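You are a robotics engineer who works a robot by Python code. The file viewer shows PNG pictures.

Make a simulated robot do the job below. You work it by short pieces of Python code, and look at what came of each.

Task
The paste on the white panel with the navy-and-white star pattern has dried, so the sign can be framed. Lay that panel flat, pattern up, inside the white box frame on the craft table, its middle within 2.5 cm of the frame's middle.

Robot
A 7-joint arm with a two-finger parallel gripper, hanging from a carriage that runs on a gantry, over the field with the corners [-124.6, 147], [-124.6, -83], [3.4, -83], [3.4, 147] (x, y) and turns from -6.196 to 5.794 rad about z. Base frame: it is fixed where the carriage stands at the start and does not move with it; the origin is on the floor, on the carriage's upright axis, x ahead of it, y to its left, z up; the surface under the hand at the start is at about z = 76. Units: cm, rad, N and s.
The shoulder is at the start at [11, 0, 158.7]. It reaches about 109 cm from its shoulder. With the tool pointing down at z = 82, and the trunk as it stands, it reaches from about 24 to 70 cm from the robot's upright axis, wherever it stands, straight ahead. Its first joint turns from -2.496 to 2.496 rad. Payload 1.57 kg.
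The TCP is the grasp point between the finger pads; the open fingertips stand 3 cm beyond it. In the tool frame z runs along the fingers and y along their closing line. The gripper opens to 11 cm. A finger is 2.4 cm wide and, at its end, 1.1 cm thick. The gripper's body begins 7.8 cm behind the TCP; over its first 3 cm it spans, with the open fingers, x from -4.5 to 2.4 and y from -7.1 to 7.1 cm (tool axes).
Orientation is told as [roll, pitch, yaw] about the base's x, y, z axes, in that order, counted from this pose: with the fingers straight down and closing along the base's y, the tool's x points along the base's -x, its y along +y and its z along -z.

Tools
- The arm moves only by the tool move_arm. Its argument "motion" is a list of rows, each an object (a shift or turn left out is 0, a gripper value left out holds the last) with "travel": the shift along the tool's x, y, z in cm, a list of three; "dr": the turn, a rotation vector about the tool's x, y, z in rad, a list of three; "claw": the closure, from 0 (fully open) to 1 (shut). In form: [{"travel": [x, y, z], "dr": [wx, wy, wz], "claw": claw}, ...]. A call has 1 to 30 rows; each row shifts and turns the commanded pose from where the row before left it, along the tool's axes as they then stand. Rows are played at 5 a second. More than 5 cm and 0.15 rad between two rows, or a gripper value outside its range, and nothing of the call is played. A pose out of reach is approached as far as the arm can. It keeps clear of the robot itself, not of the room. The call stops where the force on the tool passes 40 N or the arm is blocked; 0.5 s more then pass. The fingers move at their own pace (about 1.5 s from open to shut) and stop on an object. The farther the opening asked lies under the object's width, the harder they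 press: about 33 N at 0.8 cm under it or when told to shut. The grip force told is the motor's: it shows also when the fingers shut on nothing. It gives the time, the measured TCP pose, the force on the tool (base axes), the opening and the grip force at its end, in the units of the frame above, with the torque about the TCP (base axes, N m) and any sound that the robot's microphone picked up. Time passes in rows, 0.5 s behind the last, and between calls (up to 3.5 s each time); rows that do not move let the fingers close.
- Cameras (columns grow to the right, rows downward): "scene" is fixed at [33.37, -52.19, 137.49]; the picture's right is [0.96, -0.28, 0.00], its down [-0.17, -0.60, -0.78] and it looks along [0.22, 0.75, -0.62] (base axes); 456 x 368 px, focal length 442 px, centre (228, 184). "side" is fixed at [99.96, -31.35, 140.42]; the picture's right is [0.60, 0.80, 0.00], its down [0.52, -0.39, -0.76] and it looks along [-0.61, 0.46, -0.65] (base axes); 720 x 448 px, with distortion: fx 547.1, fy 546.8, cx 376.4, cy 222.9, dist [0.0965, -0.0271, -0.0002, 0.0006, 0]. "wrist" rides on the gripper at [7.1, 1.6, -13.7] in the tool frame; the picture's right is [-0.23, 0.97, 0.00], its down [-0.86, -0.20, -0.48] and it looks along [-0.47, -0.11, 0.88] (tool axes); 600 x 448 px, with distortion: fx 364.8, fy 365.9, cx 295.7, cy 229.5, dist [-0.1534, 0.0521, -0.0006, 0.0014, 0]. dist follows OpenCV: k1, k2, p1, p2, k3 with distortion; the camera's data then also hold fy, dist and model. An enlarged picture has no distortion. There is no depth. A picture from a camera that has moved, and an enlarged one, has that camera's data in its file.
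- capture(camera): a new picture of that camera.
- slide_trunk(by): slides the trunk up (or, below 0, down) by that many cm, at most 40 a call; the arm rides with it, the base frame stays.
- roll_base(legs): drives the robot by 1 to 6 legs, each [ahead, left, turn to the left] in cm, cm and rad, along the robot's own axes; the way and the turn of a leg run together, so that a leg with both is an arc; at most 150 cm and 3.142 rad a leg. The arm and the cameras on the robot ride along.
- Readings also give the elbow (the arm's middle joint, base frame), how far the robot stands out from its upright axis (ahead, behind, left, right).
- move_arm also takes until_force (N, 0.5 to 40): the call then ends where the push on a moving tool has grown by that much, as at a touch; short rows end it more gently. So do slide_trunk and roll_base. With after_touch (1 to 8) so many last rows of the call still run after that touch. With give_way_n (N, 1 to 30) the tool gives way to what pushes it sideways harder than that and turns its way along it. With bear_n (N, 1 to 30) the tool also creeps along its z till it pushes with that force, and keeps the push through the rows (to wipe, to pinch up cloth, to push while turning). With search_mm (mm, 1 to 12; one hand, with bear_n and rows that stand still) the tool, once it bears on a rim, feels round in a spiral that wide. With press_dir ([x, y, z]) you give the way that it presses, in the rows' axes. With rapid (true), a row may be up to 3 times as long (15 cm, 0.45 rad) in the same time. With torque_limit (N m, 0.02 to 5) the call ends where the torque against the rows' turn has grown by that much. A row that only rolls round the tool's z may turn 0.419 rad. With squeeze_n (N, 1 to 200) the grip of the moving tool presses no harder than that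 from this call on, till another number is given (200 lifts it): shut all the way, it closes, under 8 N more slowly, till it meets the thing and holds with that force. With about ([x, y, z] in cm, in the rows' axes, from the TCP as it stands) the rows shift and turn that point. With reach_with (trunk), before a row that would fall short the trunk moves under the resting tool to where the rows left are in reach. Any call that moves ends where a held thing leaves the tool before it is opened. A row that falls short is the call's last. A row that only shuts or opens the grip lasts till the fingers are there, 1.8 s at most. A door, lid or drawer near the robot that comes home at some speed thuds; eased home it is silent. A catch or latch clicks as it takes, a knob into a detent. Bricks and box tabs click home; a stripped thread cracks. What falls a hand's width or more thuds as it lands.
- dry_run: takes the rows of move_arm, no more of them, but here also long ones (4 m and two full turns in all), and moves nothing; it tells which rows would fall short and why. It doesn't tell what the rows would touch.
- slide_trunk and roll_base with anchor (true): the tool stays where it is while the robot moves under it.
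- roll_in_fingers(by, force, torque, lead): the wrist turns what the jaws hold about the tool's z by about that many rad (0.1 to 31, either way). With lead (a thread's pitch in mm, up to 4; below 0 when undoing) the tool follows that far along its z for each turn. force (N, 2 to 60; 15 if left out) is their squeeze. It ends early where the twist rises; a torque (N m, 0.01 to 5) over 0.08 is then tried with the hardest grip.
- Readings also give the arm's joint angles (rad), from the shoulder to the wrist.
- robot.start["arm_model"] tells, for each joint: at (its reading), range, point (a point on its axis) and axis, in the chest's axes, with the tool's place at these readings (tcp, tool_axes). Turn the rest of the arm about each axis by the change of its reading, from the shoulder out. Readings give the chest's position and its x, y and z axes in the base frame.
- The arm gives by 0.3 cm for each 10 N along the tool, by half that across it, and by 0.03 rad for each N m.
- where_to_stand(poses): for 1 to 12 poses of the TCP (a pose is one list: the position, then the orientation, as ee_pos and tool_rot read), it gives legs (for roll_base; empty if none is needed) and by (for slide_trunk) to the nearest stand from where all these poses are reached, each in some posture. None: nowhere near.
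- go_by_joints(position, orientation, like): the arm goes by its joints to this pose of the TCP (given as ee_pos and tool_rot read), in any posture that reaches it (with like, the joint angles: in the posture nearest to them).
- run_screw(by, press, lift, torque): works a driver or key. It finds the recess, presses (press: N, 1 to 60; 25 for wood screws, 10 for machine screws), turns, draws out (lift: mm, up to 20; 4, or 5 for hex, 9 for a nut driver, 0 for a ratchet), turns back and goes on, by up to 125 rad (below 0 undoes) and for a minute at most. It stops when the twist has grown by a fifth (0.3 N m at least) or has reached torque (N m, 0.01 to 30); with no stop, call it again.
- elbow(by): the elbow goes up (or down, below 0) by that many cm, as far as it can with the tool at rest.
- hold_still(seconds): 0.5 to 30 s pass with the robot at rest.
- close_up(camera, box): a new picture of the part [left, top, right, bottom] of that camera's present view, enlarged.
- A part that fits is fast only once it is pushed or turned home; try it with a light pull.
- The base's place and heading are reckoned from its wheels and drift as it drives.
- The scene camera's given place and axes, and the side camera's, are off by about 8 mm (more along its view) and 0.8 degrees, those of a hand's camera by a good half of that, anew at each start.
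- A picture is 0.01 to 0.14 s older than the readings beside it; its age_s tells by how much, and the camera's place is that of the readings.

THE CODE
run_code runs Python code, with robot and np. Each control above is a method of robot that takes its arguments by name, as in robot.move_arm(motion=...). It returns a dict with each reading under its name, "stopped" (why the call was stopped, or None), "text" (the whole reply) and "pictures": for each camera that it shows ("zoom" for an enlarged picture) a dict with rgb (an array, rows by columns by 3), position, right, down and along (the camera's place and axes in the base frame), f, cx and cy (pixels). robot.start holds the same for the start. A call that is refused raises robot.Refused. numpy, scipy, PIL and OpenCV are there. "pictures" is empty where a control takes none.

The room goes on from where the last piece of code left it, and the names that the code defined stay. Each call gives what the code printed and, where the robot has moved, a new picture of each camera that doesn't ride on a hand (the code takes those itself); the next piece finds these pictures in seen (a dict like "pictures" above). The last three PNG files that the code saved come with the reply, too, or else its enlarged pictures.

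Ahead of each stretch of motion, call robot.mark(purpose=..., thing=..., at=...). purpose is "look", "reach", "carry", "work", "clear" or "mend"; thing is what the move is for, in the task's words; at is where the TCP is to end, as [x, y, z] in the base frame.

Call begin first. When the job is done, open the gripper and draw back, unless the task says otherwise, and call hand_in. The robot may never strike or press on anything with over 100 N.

Request:
begin()

```text
The code runs in /workdir/runs/start0.
time_s: 0.0
ee_pos: [78.02, 10.86, 107.22]
tool_rot: [0.0, 0.0, 0.0]
force: [0.1, 0.4, 1.2]
torque: [0.0, 0.02, -0.03]
opening: 11.0
grip_force: 0.1
joint angles: [-0.487, 0.508, 0.222, 0.009, 0.021, -0.52, 0.044]
elbow: [56.71, 10.22, 139.64]
trunk travel left (down, up): [-52.1, 7.4]
robot x, y, heading: [0.05, 0.17, -0.0]
stands out: [83.4, 14.0, 18.0, 10.3]
chest position: [-0.01, 0.04, 150.2]
chest axes: [[1.0, 0.0, 0.0], [0.0, 1.0, 0.0], [0.0, 0.0, 1.0]]
at 0 s; pictures: scene, side
```

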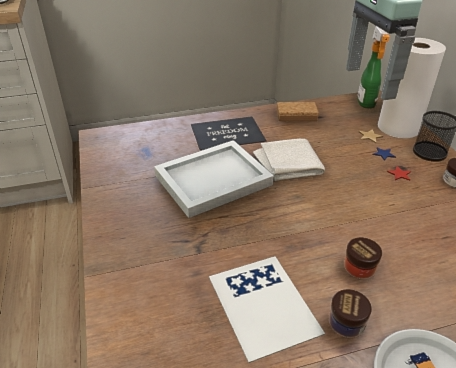

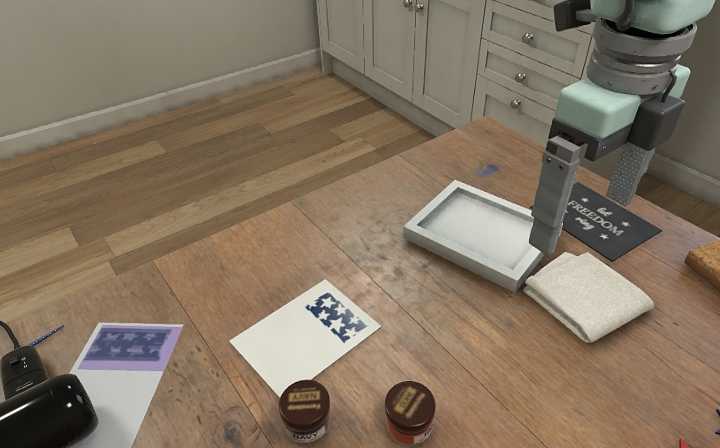

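```python
from PIL import Image
import json
print({k:v for k,v in robot.start.items() if k not in('pictures','text')})
for k,p in robot.start['pictures'].items():
    print(k,{a:b for a,b in p.items() if a!='rgb'})
w=robot.capture(camera='wrist')
print(w.keys())
pw0=w['pictures']['wrist']
print({a:b for a,b in pw0.items() if a!='rgb'})
Image.fromarray(pw0['rgb']).save('w0.png')
z1=robot.close_up(camera='side',box=[215,265,395,415])['pictures']['zoom']
Image.fromarray(z1['rgb']).save('z1.png')
z2=robot.close_up(camera='scene',box=[195,245,335,368])['pictures']['zoom']
Image.fromarray(z2['rgb']).save('z2.png')
print({a:b for a,b in z1.items() if a!='rgb'},z1['rgb'].shape)
```

```text
{'stopped': None, 'time_s': 0.0, 'ee_pos': [78.02, 10.86, 107.22], 'tool_rot': [0.0, 0.0, 0.0], 'force': [0.1, 0.4, 1.2], 'torque': [0.0, 0.02, -0.03], 'opening': 11.0, 'grip_force': 0.1, 'joint angles': [-0.487, 0.508, 0.222, 0.009, 0.021, -0.52, 0.044], 'elbow': [56.71, 10.22, 139.64], 'trunk travel left (down, up)': [-52.1, 7.4], 'robot x, y, heading': [0.05, 0.17, -0.0], 'stands out': [83.4, 14.0, 18.0, 10.3], 'chest position': [-0.01, 0.04, 150.2], 'chest axes': [[1.0, 0.0, 0.0], [0.0, 1.0, 0.0], [0.0, 0.0, 1.0]], 'arm_model': {'at': [-0.48712, 0.50754, 0.22183, 0.00803, 0.02077, -0.51976, 0.04311], 'range': [[-2.46091, 2.46091], [-0.41888, 0.64577], [-0.62832, 0.62832], [-0.29671, 0.64577], [-2.86234, 2.86234], [-0.68068, 0.68068], [-3.00197, 3.00197]], 'point': [[11.0, 0.0, 8.5], [18.69, 4.07, -9.13], [30.72, 8.82, -9.74], [56.74, 9.95, -10.56], [63.25, 10.24, -10.64], [78.0, 10.88, -19.66], [78.0, 10.88, -25.66]], 'axis': [[0.0, 0.0, -1.0], [1.4041, -2.6511, 0.0], [-0.0846, -0.0448, -1.9977], [0.1757, -3.9953, 0.0822], [0.999, 0.0437, -0.0115], [0.1311, -2.9971, -0.0004], [-0.0002, 0.0001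, -1.0]], 'slides': [False, False, False, False, False, False, False], 'tcp': [77.99, 10.89, -42.96], 'tool_axes': [[-1.0, -0.0006, 0.0002], [-0.0006, 1.0, 0.0001], [-0.0002, 0.0001, -1.0]]}}
scene {'position': array([ 33.37, -52.19, 137.49]), 'right': array([ 0.9611, -0.2761,  0.    ]), 'down': array([-0.1713, -0.5963, -0.7843]), 'along': array([ 0.2165,  0.7538, -0.6204]), 'f': 441.9, 'cx': 228.0, 'cy': 184.0, 'age_s': 0.084}
wrist {'position': array([ 70.9 ,  12.65, 120.96]), 'right': array([ 2.280e-01,  9.737e-01, -5.000e-04]), 'down': array([ 0.8554, -0.2   ,  0.4777]), 'along': array([ 0.465 , -0.1093, -0.8785]), 'f': 364.8, 'cx': 295.7, 'cy': 229.5, 'fy': 365.9, 'dist': array([-0.1534,  0.0521, -0.0006,  0.0014,  0.    ]), 'model': 'radial', 'age_s': 0.036}
side {'position': array([ 99.96, -31.35, 140.42]), 'right': array([0.6035, 0.7974, 0.    ]), 'down': array([ 0.517 , -0.3913, -0.7613]), 'along': array([-0.607 ,  0.4595, -0.6484]), 'f': 547.1, 'cx': 376.4, 'cy': 222.9, 'fy': 546.8, 'dist': array([ 0.0965, -0.0271, -0.0002,  0.0006,  0.    ]), 'model': 'radial', 'age_s': 0.079}
dict_keys(['stopped', 'text', 'taken', 'pictures'])
{'position': array([ 70.9 ,  12.65, 120.96]), 'right': array([ 2.280e-01,  9.737e-01, -5.000e-04]), 'down': array([ 0.8554, -0.2   ,  0.4777]), 'along': array([ 0.465 , -0.1093, -0.8785]), 'f': 364.8, 'cx': 295.7, 'cy': 229.5, 'fy': 365.9, 'dist': array([-0.1534,  0.0521, -0.0006,  0.0014,  0.    ]), 'model': 'radial', 'age_s': 0.036}
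{'position': array([ 99.96, -31.35, 140.42]), 'right': array([0.6035, 0.7974, 0.    ]), 'down': array([ 0.517 , -0.3913, -0.7613]), 'along': array([-0.607 ,  0.4595, -0.6484]), 'f': 1660.3, 'cx': 574.7, 'cy': -126.9, 'age_s': 0.079} (450, 720, 3)
at 0 s; pictures: w0.png, z1.png, z2.png
```

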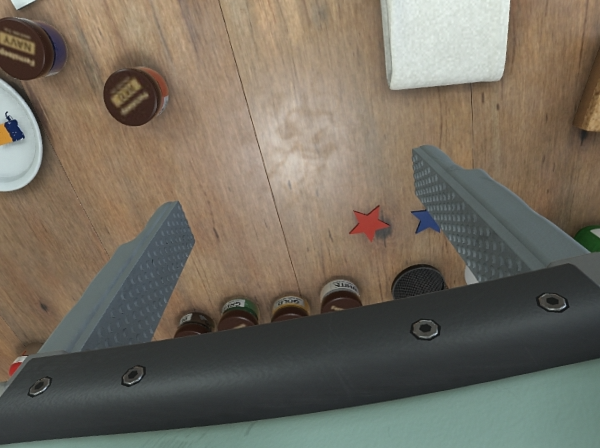

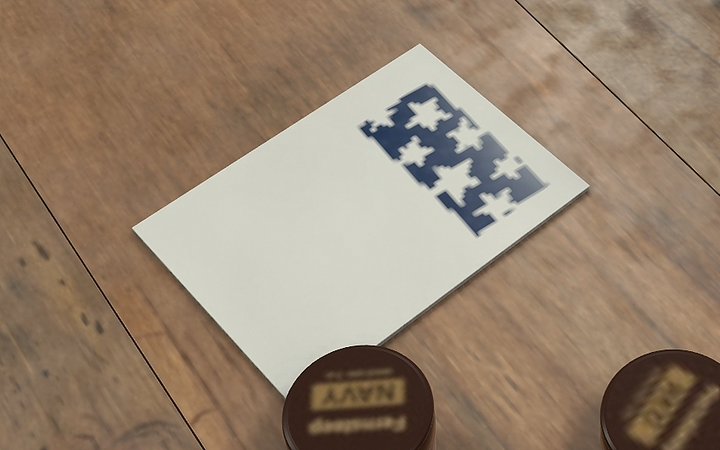

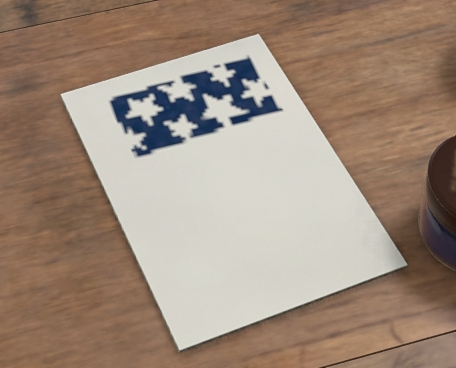

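```python
import cv2
S=robot.start['pictures']
def ray(p,u,v):
    fx=p['f'];fy=p.get('fy',fx)
    if 'dist' in p:
        K=np.array([[fx,0,p['cx']],[0,fy,p['cy']],[0,0,1.]])
        x,y=cv2.undistortPoints(np.array([[[u,v]]],float),K,np.array(p['dist'],float))[0,0]
    else:
        x=(u-p['cx'])/fx;y=(v-p['cy'])/fy
    d=x*np.array(p['right'])+y*np.array(p['down'])+np.array(p['along'])
    return np.array(p['position'],float),d/np.linalg.norm(d)
def onz(p,u,v,z):
    o,d=ray(p,u,v);return o+d*(z-o[2])/d[2]
def tri(*obs):
    A=np.zeros((3,3));b=np.zeros(3);R=[]
    for p,u,v in obs:
        o,d=ray(p,u,v);M=np.eye(3)-np.outer(d,d);A+=M;b+=M@o;R.append((o,M))
    x=np.linalg.solve(A,b)
    return x,[float(np.linalg.norm(M@(x-o))) for o,M in R]
def proj(p,X):
    X=np.array(X,float)-p['position'];x=X@p['right'];y=X@p['down'];z=X@p['along']
    x,y=x/z,y/z
    if 'dist' in p:
        k1,k2,p1,p2,k3=p['dist'];r=x*x+y*y;s=1+k1*r+k2*r*r+k3*r**3
        x,y=x*s+2*p1*x*y+p2*(r+2*x*x),y*s+p1*(r+2*y*y)+2*p2*x*y
    return np.array([p['f']*x+p['cx'],p.get('fy',p['f'])*y+p['cy']])
np.set_printoptions(precision=2,suppress=True)
for a,b in [((420,44),(61,94)),((589,186),(259,34)),((132,229),(179,349))]:
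    print(tri((z1,*a),(z2,*b)),onz(z1,*a,76.3),onz(z2,*b,76.3))
print(onz(z2,407,264,76.3))
z3=robot.close_up(camera='side',box=[390,170,570,300])['pictures']['zoom']
Image.fromarray(z3['rgb']).save('z3.png')
z4=robot.close_up(camera='scene',box=[145,125,285,225])['pictures']['zoom']
Image.fromarray(z4['rgb']).resize((912,736),Image.BICUBIC).save('z4.png')
z5=robot.close_up(camera='side',box=[0,230,300,448])['pictures']['zoom']
Image.fromarray(z5['rgb']).save('z5.png')
print('edge',[onz(S['scene'],*uv,76) for uv in [(79,130),(82,250),(86,367),(350,94)]])
print('edge',[onz(S['side'],*uv,76) for uv in [(485,117),(156,259),(0,308),(300,194),(720,238)]])
```

```text
(array([44.6 , -0.2 , 74.24]), [0.25124059511906893, 0.2512405951190595]) [46.14 -0.92 76.3 ] [44.27 -2.2  76.3 ]
(array([57.98,  1.14, 74.21]), [0.31140856623869395, 0.3114085662386922]) [59.12  0.44 76.3 ] [57.19 -0.99 76.3 ]
(array([ 46.38, -18.15,  74.15]), [0.1101639240458894, 0.11016392404588499]) [ 48.05 -18.47  76.3 ] [ 45.96 -19.41  76.3 ]
[ 58.89 -18.19  76.3 ]
edge [array([23.21, 55.63, 76.  ]), array([22.81, 10.84, 76.  ]), array([ 22.75, -13.44,  76.  ]), array([102.34,  54.46,  76.  ])]
edge [array([24.58, 57.41, 76.  ]), array([ 24.92, -20.53,  76.  ]), array([ 21.43, -42.16,  76.  ]), array([23.87,  7.73, 76.  ]), array([78.17, 58.59, 76.  ])]
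at 0 s; pictures: z3.png, z4.png, z5.png
```

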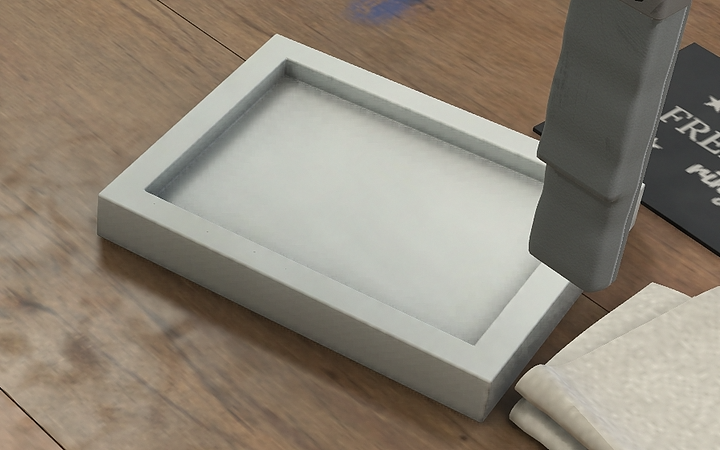

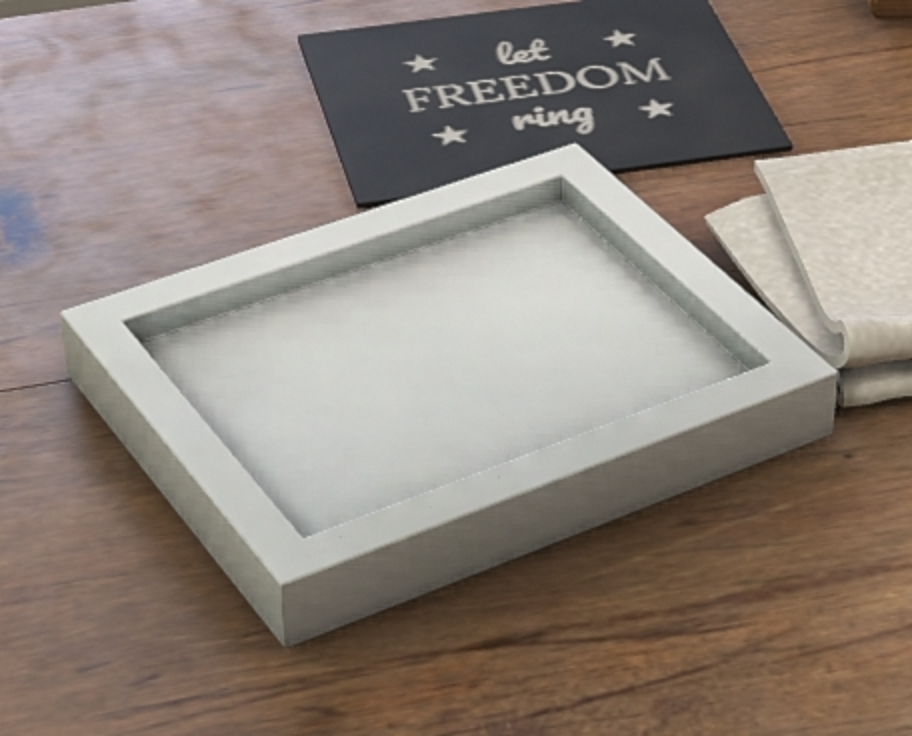

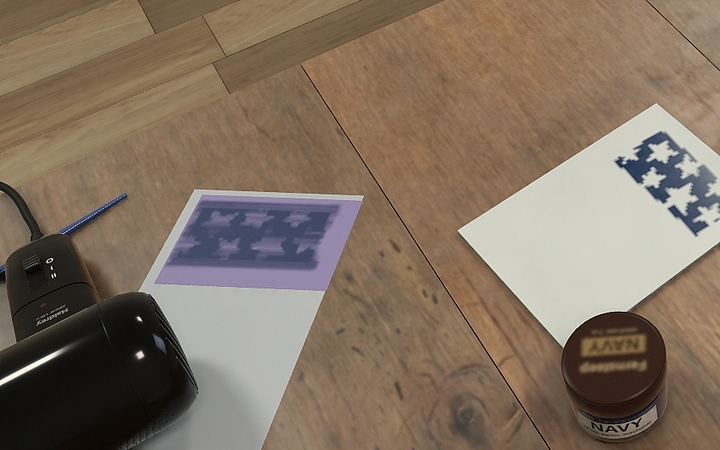

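```python
fr={'oA':((277,34),(61/2,312/2)),'oB':((99,194),(282/2,585/2)),'oC':((490,383),(837/2,372/2)),
'iA':((286,59),(122/2,321/2)),'iB':((145,190),(306/2,537/2)),'iC':((474,345),(769/2,362/2)),
'bB':((98,235),(286/2,645/2)),'bC':((483,421),(832/2,432/2)),'fA':((287,76),(132/2,346/2))}
for k,(a,b) in fr.items():
    print(k,tri((z3,*a),(z4,*b)))
for uv in [(577,143),(562,176)]:
    print(onz(z4,uv[0]/2,uv[1]/2,76.5))
print('room',[onz(S['side'],*uv,0) for uv in [(0,170),(320,62),(335,75),(450,132)]])
print('room',[onz(S['scene'],*uv,0) for uv in [(0,208),(72,200)]])
a=robot.close_up(camera='side',box=[500,0,720,270])['pictures']['zoom'];zs_g=a
Image.fromarray(a['rgb']).resize((a['rgb'].shape[1]*2,a['rgb'].shape[0]*2),Image.BICUBIC).save('a.png')
a=robot.close_up(camera='scene',box=[320,0,456,110])['pictures']['zoom'];zc_g=a
Image.fromarray(a['rgb']).resize((a['rgb'].shape[1]*2,a['rgb'].shape[0]*2),Image.BICUBIC).save('b.png')
Image.fromarray(pw0['rgb']).resize((1200,896),Image.BICUBIC).save('c.png')
```

```text
oA (array([39.82, 33.3 , 76.87]), [0.4536254368223965, 0.45362543682239104])
oB (array([44.37, 16.57, 76.82]), [0.3937575541416627, 0.393757554141666])
oC (array([65.43, 22.47, 76.7 ]), [0.4608700003693683, 0.4608700003693611])
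iA (array([41.84, 32.1 , 76.88]), [0.4270046112095185, 0.4270046112095148])
iB (array([45.6 , 18.61, 76.88]), [0.39630305740667776, 0.3963030574066705])
iC (array([63.34, 23.7 , 76.71]), [0.4792085709119029, 0.4792085709118944])
bB (array([44.39, 16.64, 74.07]), [0.3207909108439655, 0.3207909108439663])
bC (array([65.44, 22.6 , 73.98]), [0.5214687443579733, 0.5214687443579791])
fA (array([42.07, 32.06, 75.8 ]), [0.4765153194259544, 0.47651531942594305])
[60.94 38.66 76.5 ]
[59.72 36.58 76.5 ]
room [array([-156.75,  -39.43,    0.  ]), array([-169.91,  130.71,    0.  ]), array([-150.26,  128.24,    0.  ]), array([-64.47, 138.26,   0.  ])]
room [array([-26.5 , 126.96,   0.  ]), array([  6.03, 123.63,   0.  ])]
at 0 s; pictures: a.png, b.png, c.png
```

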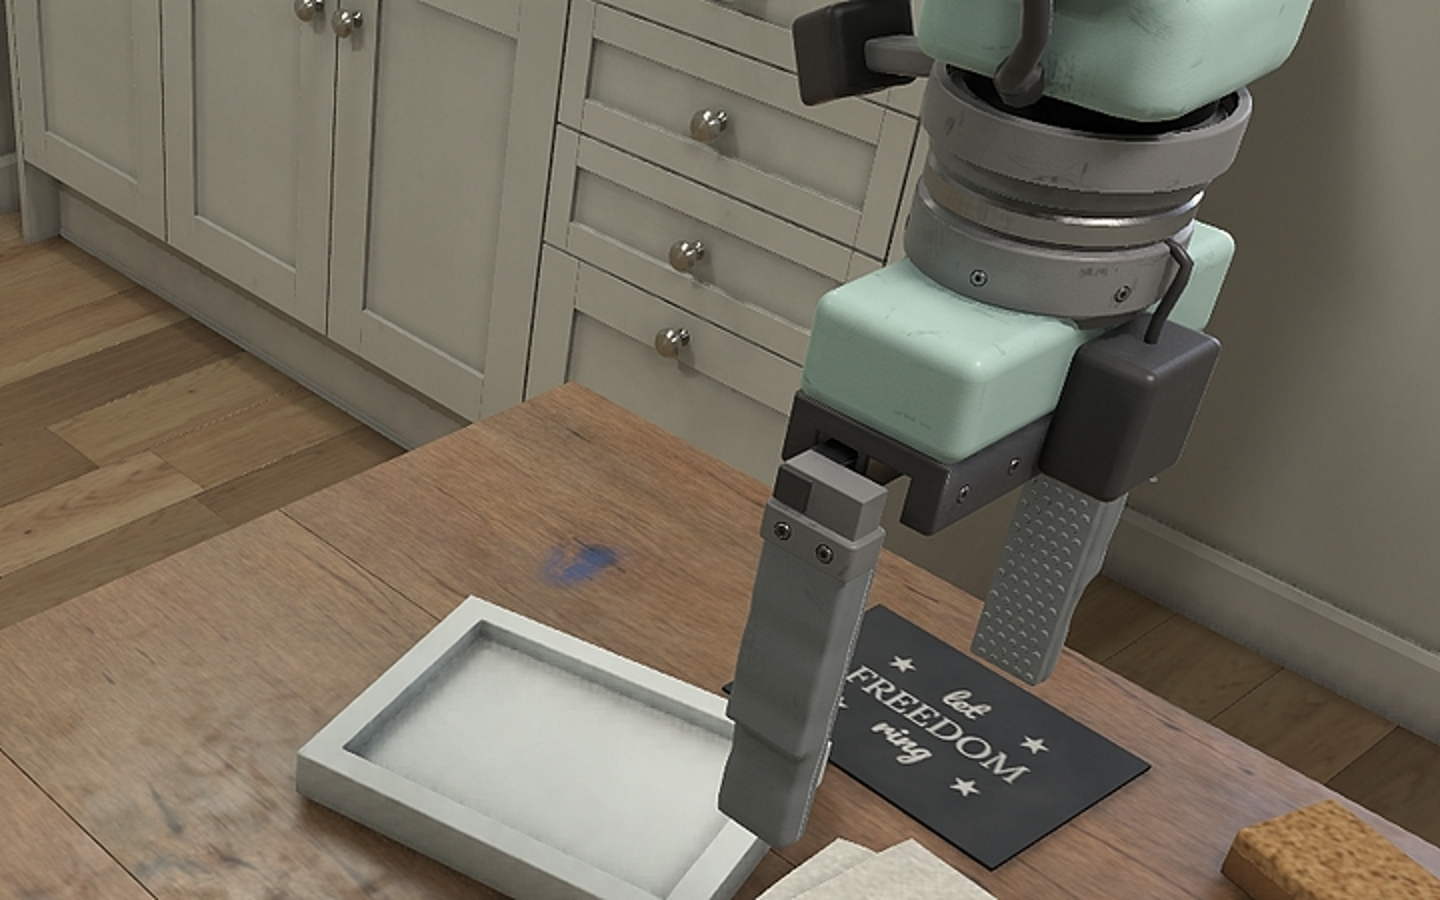

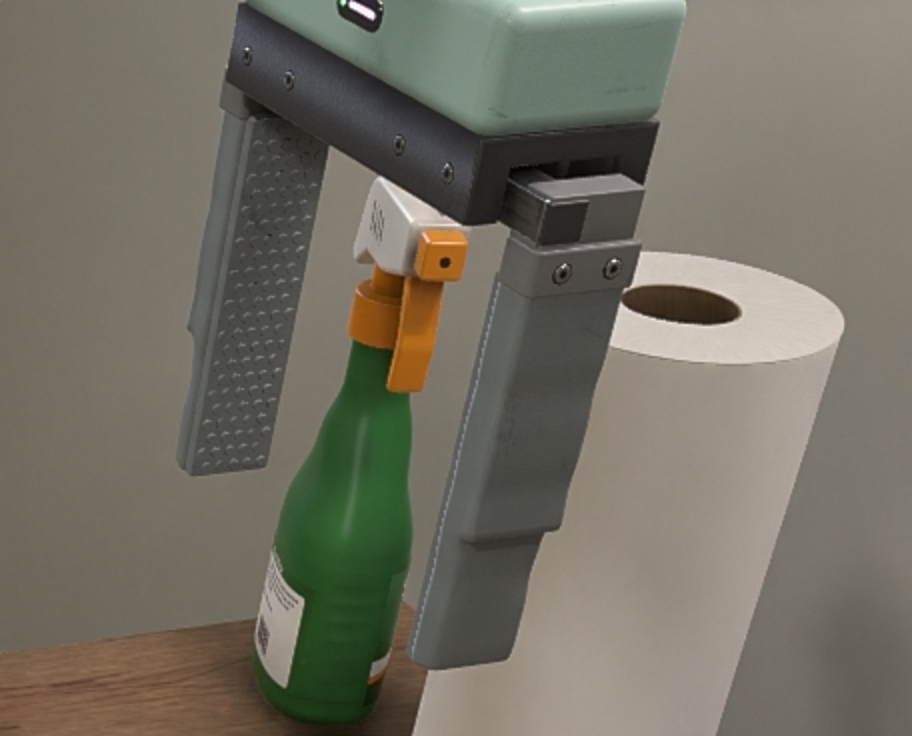

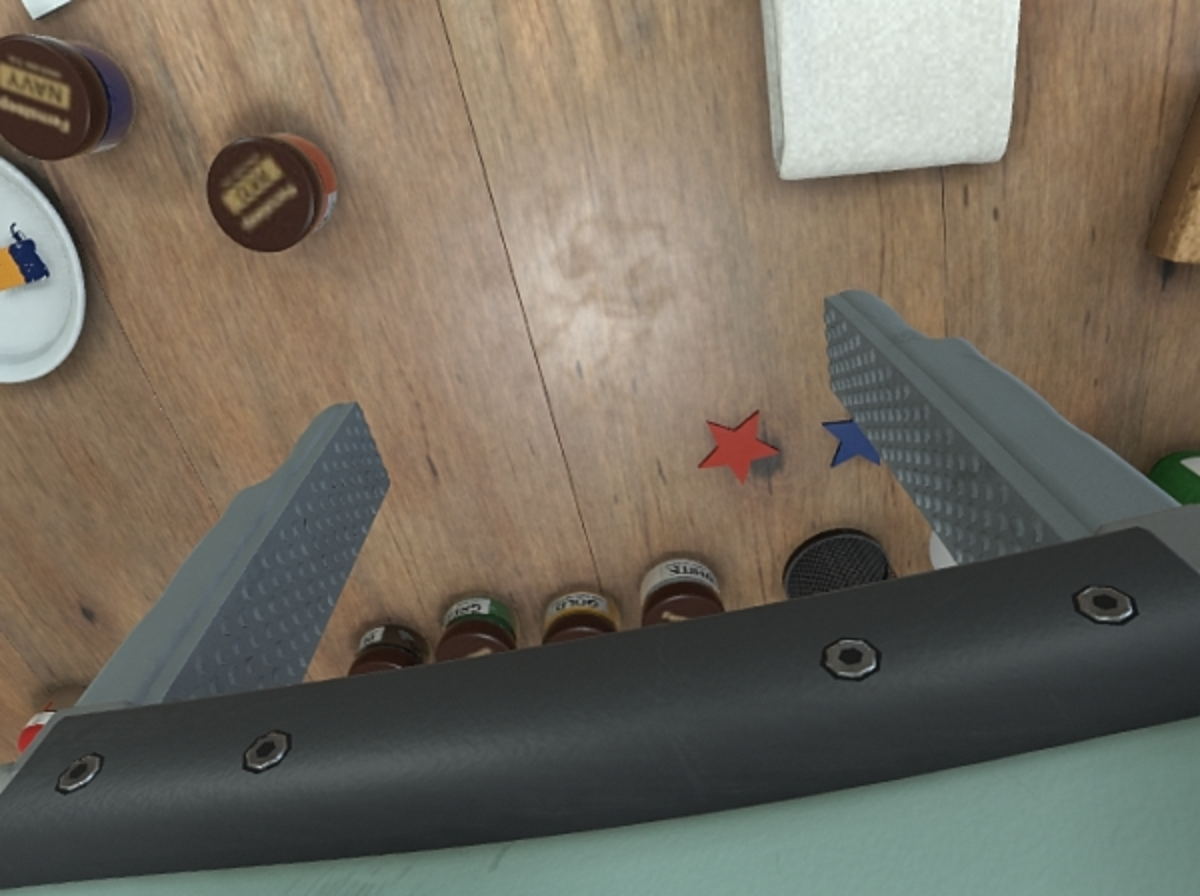

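```python
from scipy.spatial.transform import Rotation as Rot
from scipy.optimize import least_squares
R0=np.diag([-1.,1,-1])
def Rof(rpy): return Rot.from_euler('xyz',rpy).as_matrix()@R0
def rpyof(R): return Rot.from_matrix(R@R0.T).as_euler('xyz')
def corr(p,c):
    q=dict(p);A=np.array([p['right'],p['down'],p['along']]).T
    B=A@Rot.from_rotvec(c[:3]).as_matrix()
    q['right'],q['down'],q['along']=B.T;q['position']=np.array(p['position'])+A@c[3:6];return q
OBS=[];KNOWN={};ZT={}
def ob(name,cam,p,u,v,s=1.,sig=1.):
    OBS.append((name,cam,{k:x for k,x in p.items() if k!='rgb'},((u+.5)/s-.5,(v+.5)/s-.5),sig))
KNOWN.update(t1=(76.82,16.36,104.22),t2=(79.22,16.36,104.22),t3=(76.82,5.36,104.22),t4=(79.22,5.36,104.22),t5=(76.9,4.35,104.25),t6=(79.15,4.35,104.25))
ob('t1','side',zs_g,970,652,2,2);ob('t2','side',zs_g,1035,685,2,2);ob('t5','side',zs_g,720,808,2,2);ob('t6','side',zs_g,785,848,2,2);ob('t4','side',zs_g,802,836,2,2)
ob('t1','scene',zc_g,193,476,2,2);ob('t2','scene',zc_g,266,467,2,2);ob('t3','scene',zc_g,409,660,2,2);ob('t6','scene',zc_g,510,660,2,2)
ob('t3','wrist',pw0,356,402,2,2);ob('t4','wrist',pw0,390,483,2,2);ob('t1','wrist',pw0,825,298,2,2);ob('t2','wrist',pw0,831,389,2,2)
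for n,(a,b) in zip(['pA','pB','pD'],[((420,44),(61,94)),((589,186),(259,34)),((132,229),(179,349))]):
    ob(n,'side',z1,*a);ob(n,'scene',z2,*b);ZT[n]=0.3
ob('pC','scene',z2,407,264);ob('pC','wrist',pw0,33,18,2,1.5);ZT['pC']=0.3
for k,(a,b) in fr.items():
    ob(k,'side',z3,*a,1,1.5);ob(k,'scene',z4,b[0]*2,b[1]*2,2,1.5)
ZT['bB']=0;ZT['bC']=0
CI={'scene':0,'side':1,'wrist':2}
def BA(zt0=76,zsig=0.5):
    names=sorted({o[0] for o in OBS if o[0] not in KNOWN})
    X0=[]
    for n in names:
        oo=[(o[2],*o[3]) for o in OBS if o[0]==n]
        X0.append(tri(*oo)[0] if len(oo)>1 else onz(*oo[0],76))
    def res(x):
        C=x[:18].reshape(3,6);zt=x[18];P=dict(zip(names,x[19:].reshape(-1,3)));P.update(KNOWN)
        r=[]
        for n,cam,p,uv,sig in OBS: r+=list((proj(corr(p,C[CI[cam]]),P[n])-uv)/sig)
        for i,s in enumerate([1,1,.6]): r+=list(C[i,:3]/(0.01*s))+list(C[i,3:]/(np.array([.6,.6,1.])*s))
        r.append((zt-zt0)/zsig)
        for n,h in ZT.items(): r.append((P[n][2]-zt-h)/0.07)
        return np.array(r)
    s=least_squares(res,np.r_[np.zeros(18),zt0,np.ravel(X0)],loss='soft_l1')
    x=s.x;return x[:18].reshape(3,6),x[18],dict(zip(names,x[19:].reshape(-1,3))),res(x)
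C,zt,P,r=BA()
print(np.degrees(C[:,:3]),C[:,3:],zt,np.abs(r).max());
for k in P: print(k,P[k])
print(r[:26])
sc=corr(S['scene'],C[0]);sd=corr(S['side'],C[1])
print('edge',[onz(sc,*uv,zt) for uv in [(79,130),(82,250),(86,367)]],[onz(sd,*uv,zt) for uv in [(485,117),(156,259)]])
h=np.pi/2
poses=[[52,-9,79.3,0,0,.1],[28,-2,79.3,0,0,-1.45],[13,-3,76.2,h,0,-1.45],[19,-3,76.2,h,0,-1.45],[43,24,84,h-.3,0,-1.3],[42,24,82,h-.8,0,-1.3]]
for idx in [[0],[0,1],[1,2,3],[2,3,4,5],[1,2,3,4,5],[0,1,2,3,4,5]]:
    print(idx,robot.where_to_stand(poses=[poses[i] for i in idx])['text'])
```

```text
[[ 0.17  0.09 -0.1 ]
 [ 0.09 -0.11  0.67]
 [ 0.02 -0.01  0.05]] [[ 0.38 -1.03 -0.23]
 [-0.16 -0.33  0.31]
 [-0.13 -0.05  1.22]] 75.97640355230733 2.030729997037921
bB [44.98 15.76 75.98]
bC [65.65 21.41 75.99]
fA [42.71 30.98 77.58]
iA [42.48 31.03 78.62]
iB [46.17 17.72 78.71]
iC [63.6  22.51 78.63]
oA [40.49 32.25 78.6 ]
oB [44.96 15.74 78.66]
oC [65.65 21.27 78.64]
pA [45.17 -0.79 76.26]
pB [58.32  0.44 76.29]
pC [ 60.05 -17.1   76.28]
pD [ 46.88 -18.38  76.27]
[-0.28 -0.62  0.05  0.37 -0.04 -0.27 -0.75  0.34  1.24  0.07 -0.09  0.41
  1.03  0.23 -0.93 -1.25  0.1   0.05  0.09 -0.57  0.35  0.46 -0.7  -0.62
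  0.09  0.93]
edge [array([23.72, 58.16, 75.98]), array([23.32, 12.41, 75.98]), array([ 23.26, -12.33,  75.98])] [array([24.21, 57.55, 75.98]), array([ 23.42, -20.28,  75.98])]
[0] legs: [[3.08, 0.0, 0.0]]
by: 0.0
[0, 1] legs: [[3.08, 0.0, 0.0]]
by: 0.0
[1, 2, 3] legs: [[-15.0, 0.0, 0.0]]
by: -20.0
[2, 3, 4, 5] legs: [[0.0, -7.5, 0.0]]
by: -20.0
[1, 2, 3, 4, 5] legs: [[-15.0, 0.0, 0.0]]
by: -20.0
[0, 1, 2, 3, 4, 5] legs: [[-15.0, 0.0, 0.0]]
by: -20.0
at 0 s; pictures: scene, side
```

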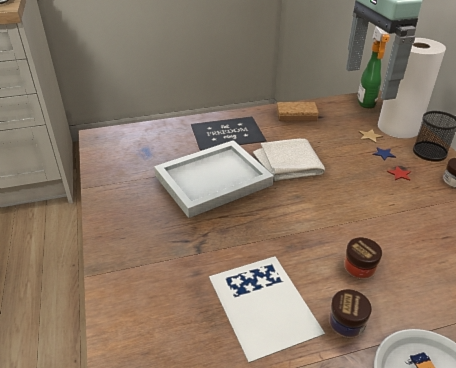

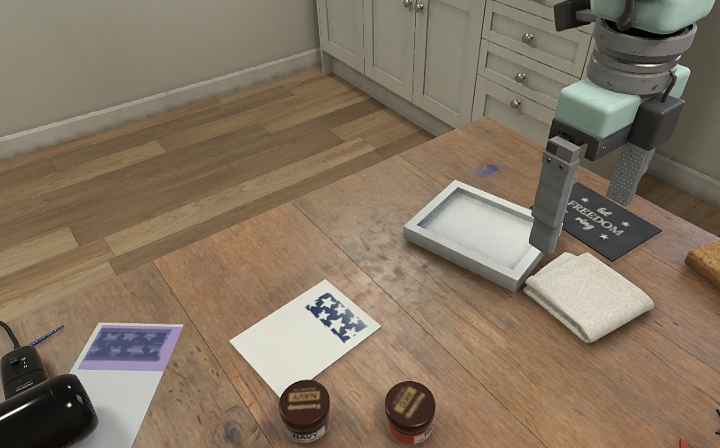

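```python
AM=robot.start['arm_model']
q0=np.array(AM['at']);RG=np.array(AM['range']);PT=np.array(AM['point']);AX=np.array(AM['axis'])
def fk(q,allp=False):
    R=np.eye(3);t=np.zeros(3);pts=[];axs=[]
    for i in range(7):
        pts.append(R@PT[i]+t);axs.append(R@AX[i])
        Ri=Rot.from_rotvec(AX[i]*(q[i]-q0[i])).as_matrix()
        t=t+R@(PT[i]-Ri@PT[i]);R=R@Ri
    p=R@np.array(AM['tcp'])+t;Rt=R@np.array(AM['tool_axes']).T
    return (p,Rt,np.array(pts),np.array(axs)) if allp else (p,Rt)
MID=RG.mean(1);HALF=(RG[:,1]-RG[:,0])/2;GN=np.linalg.norm(AX,axis=1)
def ik(q,p,R,it=25):
    q=q.copy()
    for k in range(it):
        pc,Rc,pts,axs=fk(q,True)
        e=np.r_[(p-pc)/30,Rot.from_matrix(R@Rc.T).as_rotvec()]
        J=np.vstack([np.cross(axs,pc-pts).T/30,axs.T])/GN
        Jp=J.T@np.linalg.inv(J@J.T+1e-4*np.eye(6))
        u=(q-MID)/HALF
        d=Jp@e+((np.eye(7)-Jp@J)@(-0.05*u**3) if k<3 else 0)
        q=np.clip(q+np.clip(d,-.2,.2)/GN,RG[:,0],RG[:,1])
        if k>3 and np.linalg.norm(e)<1e-4:break
    return q,np.linalg.norm(e)
from scipy.spatial.transform import Slerp
def simulate(chest,poses,q=q0,n=10,verbose=False):
    p,R=fk(q);p=p+chest;worst=0;um=0
    for P_ in poses:
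        p1=np.array(P_[:3]);R1=Rof(P_[3:]);sl=Slerp([0,1],Rot.from_matrix([R,R1]))
        for s in np.linspace(0,1,n+1)[1:]:
            q,e=ik(q,p+(p1-p)*s-chest,sl(s).as_matrix());worst=max(worst,e);um=max(um,np.abs((q-MID)/HALF).max())
        p,R=p1,R1
        if verbose: print(np.array(P_),(q-MID)/HALF,round(e,3),'elbow',fk(q,True)[2][3]+chest)
    return worst,um
poses=[[52.6,-9,79.3,0,0,.1],[28,-2,79.3,0,0,-1.45],[28,-2,83,0,0,-1.45],[13,-3,82,h-.4,0,-1.45],[13,-3,76.2,h,0,-1.45],[19,-3,76.2,h,0,-1.45],[22,0,88,h-.1,0,-1.45],[43,22,84,h-.3,0,-1.3],[42,22,82,h-.8,0,-1.3]]
for bx in [-15,-25,-35]:
  for by in [-20,-10,0,10]:
    print(bx,by,[ (dz,np.round(simulate(np.array([bx,by,150.2+dz]),poses,n=6),2)) for dz in [-10,-17,-24,-31]])
```

```text
-15 -20 [(-10, array([4.34, 1.  ])), (-17, array([2.23, 1.  ])), (-24, array([2.09, 1.  ])), (-31, array([2.35, 1.  ]))]
-15 -10 [(-10, array([3.97, 1.  ])), (-17, array([2.57, 1.  ])), (-24, array([2.63, 1.  ])), (-31, array([2.82, 1.  ]))]
-15 0 [(-10, array([4.61, 1.  ])), (-17, array([3.17, 1.  ])), (-24, array([3.05, 1.  ])), (-31, array([3.64, 1.  ]))]
-15 10 [(-10, array([1.41, 1.  ])), (-17, array([3.56, 1.  ])), (-24, array([3.64, 1.  ])), (-31, array([3.75, 1.  ]))]
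-25 -20 [(-10, array([3.27, 1.  ])), (-17, array([2.59, 1.  ])), (-24, array([2.21, 1.  ])), (-31, array([2.39, 1.  ]))]
-25 -10 [(-10, array([4.39, 1.  ])), (-17, array([3.78, 1.  ])), (-24, array([2.82, 1.  ])), (-31, array([2.73, 1.  ]))]
-25 0 [(-10, array([0.36, 0.97])), (-17, array([3.22, 1.  ])), (-24, array([3.17, 1.  ])), (-31, array([3.28, 1.  ]))]
-25 10 [(-10, array([1.39, 1.  ])), (-17, array([0.23, 1.  ])), (-24, array([2.13, 1.  ])), (-31, array([3.75, 1.  ]))]
-35 -20 [(-10, array([0.94, 0.95])), (-17, array([0.56, 1.  ])), (-24, array([0.56, 1.  ])), (-31, array([0.57, 1.  ]))]
-35 -10 [(-10, array([0.76, 0.95])), (-17, array([3.55, 1.  ])), (-24, array([0.53, 1.  ])), (-31, array([4.16, 1.  ]))]
-35 0 [(-10, array([3.46, 1.  ])), (-17, array([1.15, 1.  ])), (-24, array([0.8, 1. ])), (-31, array([3.91, 1.  ]))]
-35 10 [(-10, array([0.9 , 0.94])), (-17, array([0.84, 1.  ])), (-24, array([1.28, 1.  ])), (-31, array([3.6, 1. ]))]
at 0 s; pictures: none, as the robot has not moved
```

```python
print(fk(q0))
for ch in [[-15,0,130],[-25,-10,126],[-30,-10,115]]:
    print(ch);simulate(np.array(ch),poses,n=12,verbose=True)
for nm,qq in [('zero',np.zeros(7))]:
    print(fk(qq,True))
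```

```text
(array([ 77.99,  10.89, -42.96]), array([[-1., -0., -0.],
       [-0.,  1.,  0.],
       [ 0.,  0., -1.]]))
[-15, 0, 130]
[52.6 -9.  79.3  0.   0.   0.1] [-0.19  0.75  0.73 -0.62  0.01 -0.53 -0.18] 0.0 elbow [ 39.35  -2.53 120.43]
[28.   -2.   79.3   0.    0.   -1.45] [-1.    1.    1.   -1.   -0.62 -0.97  1.  ] 2.78 elbow [ -9.36  38.07 128.67]
[28.   -2.   83.    0.    0.   -1.45] [-1.    1.    1.   -1.   -0.69 -1.    1.  ] 2.71 elbow [ -9.36  38.07 128.67]
[13.   -3.   82.    1.17  0.   -1.45] [-1.    1.    1.   -1.   -0.97 -1.    1.  ] 3.046 elbow [ -9.36  38.07 128.67]
[13.   -3.   76.2   1.57  0.   -1.45] [-1.  1.  1. -1. -1. -1.  1.] 3.089 elbow [ -9.36  38.07 128.67]
[19.   -3.   76.2   1.57  0.   -1.45] [-1.  1.  1. -1. -1. -1.  1.] 3.103 elbow [ -9.36  38.07 128.67]
[22.    0.   88.    1.47  0.   -1.45] [-1.  1.  1. -1. -1. -1.  1.] 2.863 elbow [ -9.36  38.07 128.67]
[43.   22.   84.    1.27  0.   -1.3 ] [-1.    1.    1.   -1.   -0.94 -0.95  1.  ] 2.323 elbow [ -9.36  38.07 128.67]
[42.   22.   82.    0.77  0.   -1.3 ] [-1.    1.    1.   -1.   -0.92 -0.82  1.  ] 2.405 elbow [ -9.36  38.07 128.67]
[-25, -10, 126]
[52.6 -9.  79.3  0.   0.   0.1] [-0.14  0.72  0.35 -0.4   0.01 -0.71 -0.07] 0.0 elbow [ 32.64  -6.88 114.11]
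[28.   -2.   79.3   0.    0.   -1.45] [-0.38  1.    1.   -1.   -0.26 -0.29  0.59] 0.081 elbow [ 23.78  -2.9  124.67]
[28.   -2.   83.    0.    0.   -1.45] [-0.39  1.    1.   -1.   -0.4  -0.38  0.7 ] 0.527 elbow [ 23.67  -2.32 124.67]
[13.   -3.   82.    1.17  0.   -1.45] [-1.    1.    1.   -1.   -0.86 -1.    1.  ] 2.478 elbow [-19.36  28.07 124.67]
[13.   -3.   76.2   1.57  0.   -1.45] [-1.    1.    1.   -1.   -0.92 -1.    1.  ] 2.622 elbow [-19.36  28.07 124.67]
[19.   -3.   76.2   1.57  0.   -1.45] [-1.    1.    1.   -1.   -0.99 -1.    1.  ] 2.827 elbow [-19.36  28.07 124.67]
[22.    0.   88.    1.47  0.   -1.45] [-1.  1.  1. -1. -1. -1.  1.] 2.633 elbow [-19.36  28.07 124.67]
[43.   22.   84.    1.27  0.   -1.3 ] [-0.67  0.75  0.93 -1.   -0.89 -0.56  1.  ] 1.692 elbow [  9.14  23.56 116.44]
[42.   22.   82.    0.77  0.   -1.3 ] [-0.67  0.77  1.   -0.97 -0.92 -0.17  1.  ] 1.173 elbow [  9.59  21.75 117.18]
[-30, -10, 115]
[52.6 -9.  79.3  0.   0.   0.1] [-0.02  0.75  0.02 -0.19 -0.   -0.92 -0.03] 0.398 elbow [ 28.65  -9.71 104.81]
[28.   -2.   79.3   0.    0.   -1.45] [ 0.35  1.   -1.   -0.65  0.29 -0.63  0.59] 0.52 elbow [ 17.01 -16.23 113.66]
[28.   -2.   83.    0.    0.   -1.45] [-0.26  0.39  1.    0.54  0.6  -1.    0.81] 0.778 elbow [ 17.66 -15.09  94.29]
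[13.   -3.   82.    1.17  0.   -1.45] [-0.34 -0.37  1.    0.98 -1.    0.82 -0.02] 0.301 elbow [  3.   -24.76  85.52]
[13.   -3.   76.2   1.57  0.   -1.45] [-1.   -0.88  0.42  0.58 -1.    1.    0.43] 0.698 elbow [  7.39 -12.79  88.62]
[19.   -3.   76.2   1.57  0.   -1.45] [-1.   -0.98  0.52  0.48 -1.    0.91  0.45] 0.524 elbow [  9.52 -10.73  94.05]
[22.    0.   88.    1.47  0.   -1.45] [-0.82 -1.    1.    0.64 -0.78  0.72  0.62] 1.338 elbow [ 9.43 -8.51 99.1 ]
[43.   22.   84.    1.27  0.   -1.3 ] [-0.54 -0.08  1.    0.11 -1.    0.25 -0.19] 0.043 elbow [ 9.68 -3.14 85.5 ]
[42.   22.   82.    0.77  0.   -1.3 ] [-0.54  0.16  0.94  0.03 -0.88  0.49 -0.4 ] 0.0 elbow [10.98  4.88 87.05]
(array([ 11.16,  -1.42, -92.74]), array([[-1., -0., -0.],
       [-0.,  1.,  0.],
       [ 0.,  0., -1.]]), array([[ 11.  ,   0.  ,   8.5 ],
       [ 19.7 ,  -0.  ,  -9.13],
       [ 19.71,  -1.44, -22.  ],
       [ 20.03,  -1.43, -48.05],
       [ 20.02,  -1.42, -54.57],
       [ 11.17,  -1.43, -69.44],
       [ 11.17,  -1.43, -75.44]]), array([[ 0.,  0., -1.],
       [-0., -3.,  0.],
       [-2.,  0., -0.],
       [-0., -4., -0.],
       [-0.,  0., -1.],
       [ 0., -3., -0.],
       [-0.,  0., -1.]]))
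at 0 s; pictures: none, as the robot has not moved
```

```python
cur=dict(p=np.array(robot.start['ee_pos']),R=Rof(robot.start['tool_rot']))
def rows_from(p,R,seq):
    rows=[]
    for it in seq:
        p1,R1=np.array(it[0],float),it[1]
        row={'travel':[float(x) for x in R.T@(p1-p)],'dr':[float(x) for x in Rot.from_matrix(R.T@R1).as_rotvec()]}
        if len(it)>2 and it[2] is not None: row['claw']=float(it[2])
        rows.append(row);p,R=p1,R1
    return rows
def dry(off,poses):
    return robot.dry_run(motion=rows_from(cur['p'],cur['R'],[(np.array(P_[:3])-off,Rof(P_[3:])) for P_ in poses]))
import time
for off in [[0,0,0],[-15,0,-20],[-25,-10,-22],[-30,-10,-28]]:
    t=time.time();d=dry(np.array(off),poses);print(off,d,time.time()-t)
```

```text
[0, 0, 0] {'stopped': None, 'text': 'would fall short: row 4, 5, 6 (row 4: joint 3, 4 at its end (1 is at the shoulder); short by 14.5 cm and 1.134 rad; another posture of the arm reaches the last pose; with reach_with the robot looks for a place from which the rows are in reach)', 'would fall short': 'row 4, 5, 6 (row 4: joint 3, 4 at its end (1 is at the shoulder); short by 14.5 cm and 1.134 rad; another posture of the arm reaches the last pose; with reach_with the robot looks for a place from which the rows are in reach)', 'pictures': {}} 1.611726999282837
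[-15, 0, -20] {'stopped': None, 'text': 'would fall short: row 3, 4, 5, 6, 7, 8, 9 (row 3: joint 3, 4, 6 at its end (1 is at the shoulder); short by 1.3 cm and 0.0 rad; another posture of the arm reaches the last pose; with reach_with the robot looks for a place from which the rows are in reach)', 'would fall short': 'row 3, 4, 5, 6, 7, 8, 9 (row 3: joint 3, 4, 6 at its end (1 is at the shoulder); short by 1.3 cm and 0.0 rad; another posture of the arm reaches the last pose; with reach_with the robot looks for a place from which the rows are in reach)', 'pictures': {}} 0.8679637908935547
[-25, -10, -22] {'stopped': None, 'text': 'would fall short: row 3, 4, 5, 6, 7, 8 (row 3: joint 3, 6 at its end (1 is at the shoulder); short by 0.6 cm and 0.0 rad; another posture of the arm reaches the last pose; with reach_with the robot looks for a place from which the rows are in reach)', 'would fall short': 'row 3, 4, 5, 6, 7, 8 (row 3: joint 3, 6 at its end (1 is at the shoulder); short by 0.6 cm and 0.0 rad; another posture of the arm reaches the last pose; with reach_with the robot looks for a place from which the rows are in reach)', 'pictures': {}} 0.9375078678131104
[-30, -10, -28] {'stopped': None, 'text': "would fall short: row 1, 2, 3, 4, 5, 6, 7, 8 (row 1: the arm can't take that pose from this posture; short by 6.6 cm and 0.07 rad; another posture of the arm reaches the last pose; with reach_with the robot looks for a place from which the rows are in reach)", 'would fall short': "row 1, 2, 3, 4, 5, 6, 7, 8 (row 1: the arm can't take that pose from this posture; short by 6.6 cm and 0.07 rad; another posture of the arm reaches the last pose; with reach_with the robot looks for a place from which the rows are in reach)", 'pictures': {}} 0.8305578231811523
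at 0 s; pictures: scene, side
```

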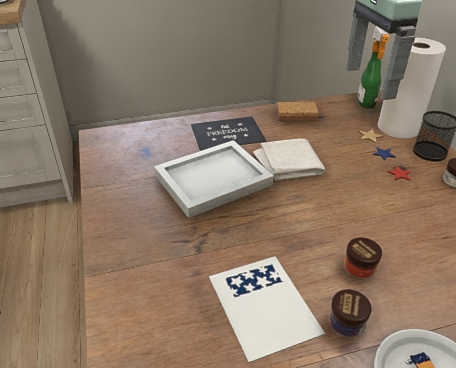

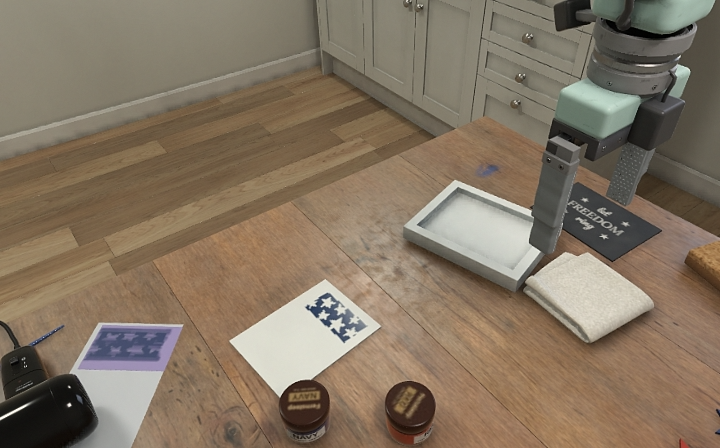

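```python
from scipy.optimize import lsq_linear
def ik(q,p,R,it=20):
    q=q.copy()
    for k in range(it):
        pc,Rc,pts,axs=fk(q,True)
        e=np.r_[(p-pc)/30,Rot.from_matrix(R@Rc.T).as_rotvec()]
        if k>2 and np.linalg.norm(e)<3e-4:break
        J=np.vstack([np.cross(axs,pc-pts).T/30,axs.T])/GN
        u=(q-MID)/HALF
        w=0.02
        A=np.vstack([J,w*np.eye(7)]);b=np.r_[e,w*(-0.08*u**5 if k<2 else np.zeros(7))]
        lo=np.maximum((RG[:,0]-q)*GN,-.15);hi=np.minimum((RG[:,1]-q)*GN,.15)
        q=q+lsq_linear(A,b,(lo-1e-9,hi+1e-9),method='bvls').x/GN
    return q,np.linalg.norm(e)
def seqtest(s1,s2,verbose=True):
    s1=np.array(s1,float);s2=np.array(s2,float)
    A=[[52.6,-9,81,0,0,.1],[52.6,-9,79.3,0,0,.1],[28,-2,79.3,0,0,-1.45],[28,-2,82.3,0,0,-1.45]]
    B=[[12,-3,76.2,h,0,-1.45],[18.5,-3,76.2,h,0,-1.45],[19,-2,84,h-.1,0,-1.45],[30,12,88,h-.25,0,-1.35],[43,22,84,h-.3,0,-1.3],[42,22,82,h-.8,0,-1.3],[40,21,86,h-1.2,0,-1.3]]
    L=[list(np.array(a[:3])-s1)+a[3:] for a in A]+[list(np.array(a[:3])-s2)+a[3:] for a in B]
    print(s1,s2,simulate(np.array([0,0,150.2]),L,n=10,verbose=verbose))
    print(dry(np.zeros(3),L)['text'])
seqtest([0,0,0],[-35,0,-15])
seqtest([-16,-8,-7],[-35,-8,-15])
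seqtest([-12,-8,0],[-34,-8,-14])
```

```text
[52.6 -9.  81.   0.   0.   0.1] [-0.1   0.49  0.58 -0.87  0.28 -0.2  -0.43] 0.0 elbow [ 52.46  -8.62 127.44]
[52.6 -9.  79.3  0.   0.   0.1] [-0.13  0.45  0.6  -0.81  0.28 -0.23 -0.41] 0.0 elbow [ 51.76  -7.19 125.66]
[28.   -2.   79.3   0.    0.   -1.45] [-0.62 -0.1   0.8  -1.    0.64 -0.62  0.08] 0.303 elbow [ 34.94  13.04 114.69]
[28.   -2.   82.3   0.    0.   -1.45] [-0.62 -0.07  0.9  -1.    0.58 -0.63  0.09] 0.34 elbow [ 36.61  13.44 117.88]
[47.   -3.   91.2   1.57  0.   -1.45] [ 0.87 -0.12 -0.16 -0.82  0.39 -0.5  -0.69] 0.0 elbow [  6.13 -14.6  103.19]
[53.5  -3.   91.2   1.57  0.   -1.45] [ 0.81 -0.17 -0.27 -0.73  0.45 -0.5  -0.67] 0.0 elbow [ 12.59 -13.73 103.72]
[54.   -2.   99.    1.47  0.   -1.45] [ 1.   -0.23 -0.24 -1.    0.49 -0.24 -0.85] 0.031 elbow [  8.79 -10.03 103.36]
[ 65.    12.   103.     1.32   0.    -1.35] [ 1.   -0.51 -0.26 -0.7   0.25 -0.12 -0.64] 0.106 elbow [ 21.97  -0.22 107.69]
[78.   22.   99.    1.27  0.   -1.3 ] [ 1.   -0.84 -0.25 -0.18  0.05 -0.28 -0.49] 0.183 elbow [ 32.81   9.33 120.41]
[77.   22.   97.    0.77  0.   -1.3 ] [ 1.   -0.91 -0.28 -0.18 -0.03 -0.02 -0.44] 0.211 elbow [ 34.93   9.67 124.36]
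[ 75.    21.   101.     0.37   0.    -1.3 ] [ 1.   -1.   -0.28 -0.18  0.05  0.21 -0.53] 0.252 elbow [ 36.55  10.8  129.24]
[0. 0. 0.] [-35.   0. -15.] (np.float64(0.5638593001380612), np.float64(1.00000000062619))
every row is in reach
[68.6 -1.  88.   0.   0.   0.1] [-0.19  0.54  0.52 -0.49  0.09 -0.52 -0.12] 0.0 elbow [ 54.64   2.85 129.34]
[68.6 -1.  86.3  0.   0.   0.1] [-0.17  0.51  0.47 -0.46  0.09 -0.53 -0.11] 0.0 elbow [ 54.45   2.47 127.58]
[44.    6.   86.3   0.    0.   -1.45] [-0.41  0.48  1.   -1.    0.34 -0.25  0.1 ] 0.093 elbow [ 47.78   9.53 131.89]
[44.    6.   89.3   0.    0.   -1.45] [-0.39  0.59  1.   -1.    0.2  -0.2   0.2 ] 0.106 elbow [ 49.05   8.38 135.35]
[47.    5.   91.2   1.57  0.   -1.45] [-0.66 -0.05  0.44 -0.88  0.37  0.64  0.79] 0.0 elbow [ 25.01  18.82 107.25]
[53.5   5.   91.2   1.57  0.   -1.45] [-0.61 -0.04  0.53 -0.78  0.32  0.6   0.75] 0.0 elbow [ 29.69  16.86 109.08]
[54.    6.   99.    1.47  0.   -1.45] [-0.65  0.06  0.72 -0.99  0.19  0.63  0.83] 0.0 elbow [ 32.54  21.78 115.03]
[ 65.    20.   103.     1.32   0.    -1.35] [-0.64  0.36  0.97 -0.84  0.01  0.4   0.72] 0.0 elbow [ 36.92  26.34 128.03]
[78.   30.   99.    1.27  0.   -1.3 ] [-0.45  0.45  0.58 -0.54  0.05  0.18  0.6 ] 0.0 elbow [ 44.6   24.49 125.69]
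[77.   30.   97.    0.77  0.   -1.3 ] [-0.34  0.64  0.37 -0.64 -0.05 -0.06  0.63] 0.0 elbow [ 50.01  24.47 133.85]
[ 75.    29.   101.     0.37   0.    -1.3 ] [-0.27  0.76  0.22 -0.62 -0.02 -0.35  0.57] 0.0 elbow [ 53.11  21.8  140.67]
[-16.  -8.  -7.] [-35.  -8. -15.] (np.float64(0.32343439546935565), np.float64(1.000000000795776))
every row is in reach
[64.6 -1.  81.   0.   0.   0.1] [-0.18  0.44  0.47 -0.47  0.12 -0.47 -0.13] 0.0 elbow [ 52.71   2.44 123.85]
[64.6 -1.  79.3  0.   0.   0.1] [-0.16  0.41  0.41 -0.42  0.12 -0.48 -0.11] 0.0 elbow [ 52.09   1.94 121.84]
[40.    6.   79.3   0.    0.   -1.45] [-0.69 -0.    0.94 -1.    0.62 -0.55  0.14] 0.046 elbow [ 34.15  19.73 119.81]
[40.    6.   82.3   0.    0.   -1.45] [-0.73 -0.03  1.   -1.    0.6  -0.59  0.17] 0.071 elbow [ 33.2   20.39 121.08]
[46.    5.   90.2   1.57  0.   -1.45] [-0.94 -0.18  0.37 -0.92  0.55  0.41  0.8 ] 0.0 elbow [ 13.21  17.1  105.02]
[52.5   5.   90.2   1.57  0.   -1.45] [-0.77 -0.16  0.51 -0.78  0.44  0.49  0.76] 0.0 elbow [ 23.3   16.47 107.36]
[53.    6.   98.    1.47  0.   -1.45] [-0.75 -0.03  0.69 -0.99  0.26  0.53  0.86] 0.0 elbow [ 26.83  22.57 112.59]
[ 64.    20.   102.     1.32   0.    -1.35] [-0.71  0.23  0.98 -0.81  0.06  0.34  0.77] 0.0 elbow [ 32.52  27.21 125.02]
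[77.   30.   98.    1.27  0.   -1.3 ] [-0.49  0.39  0.65 -0.49  0.07  0.15  0.61] 0.0 elbow [ 42.24  24.54 123.81]
[76.   30.   96.    0.77  0.   -1.3 ] [-0.36  0.62  0.38 -0.64 -0.09 -0.05  0.67] 0.0 elbow [ 48.97  25.51 132.86]
[ 74.    29.   100.     0.37   0.    -1.3 ] [-0.24  0.76  0.14 -0.65 -0.03 -0.32  0.6 ] 0.0 elbow [ 53.27  21.9  140.52]
[-12.  -8.   0.] [-34.  -8. -14.] (np.float64(0.5619058533977951), np.float64(1.000000000795776))
every row is in reach
at 0 s; pictures: scene, side
```

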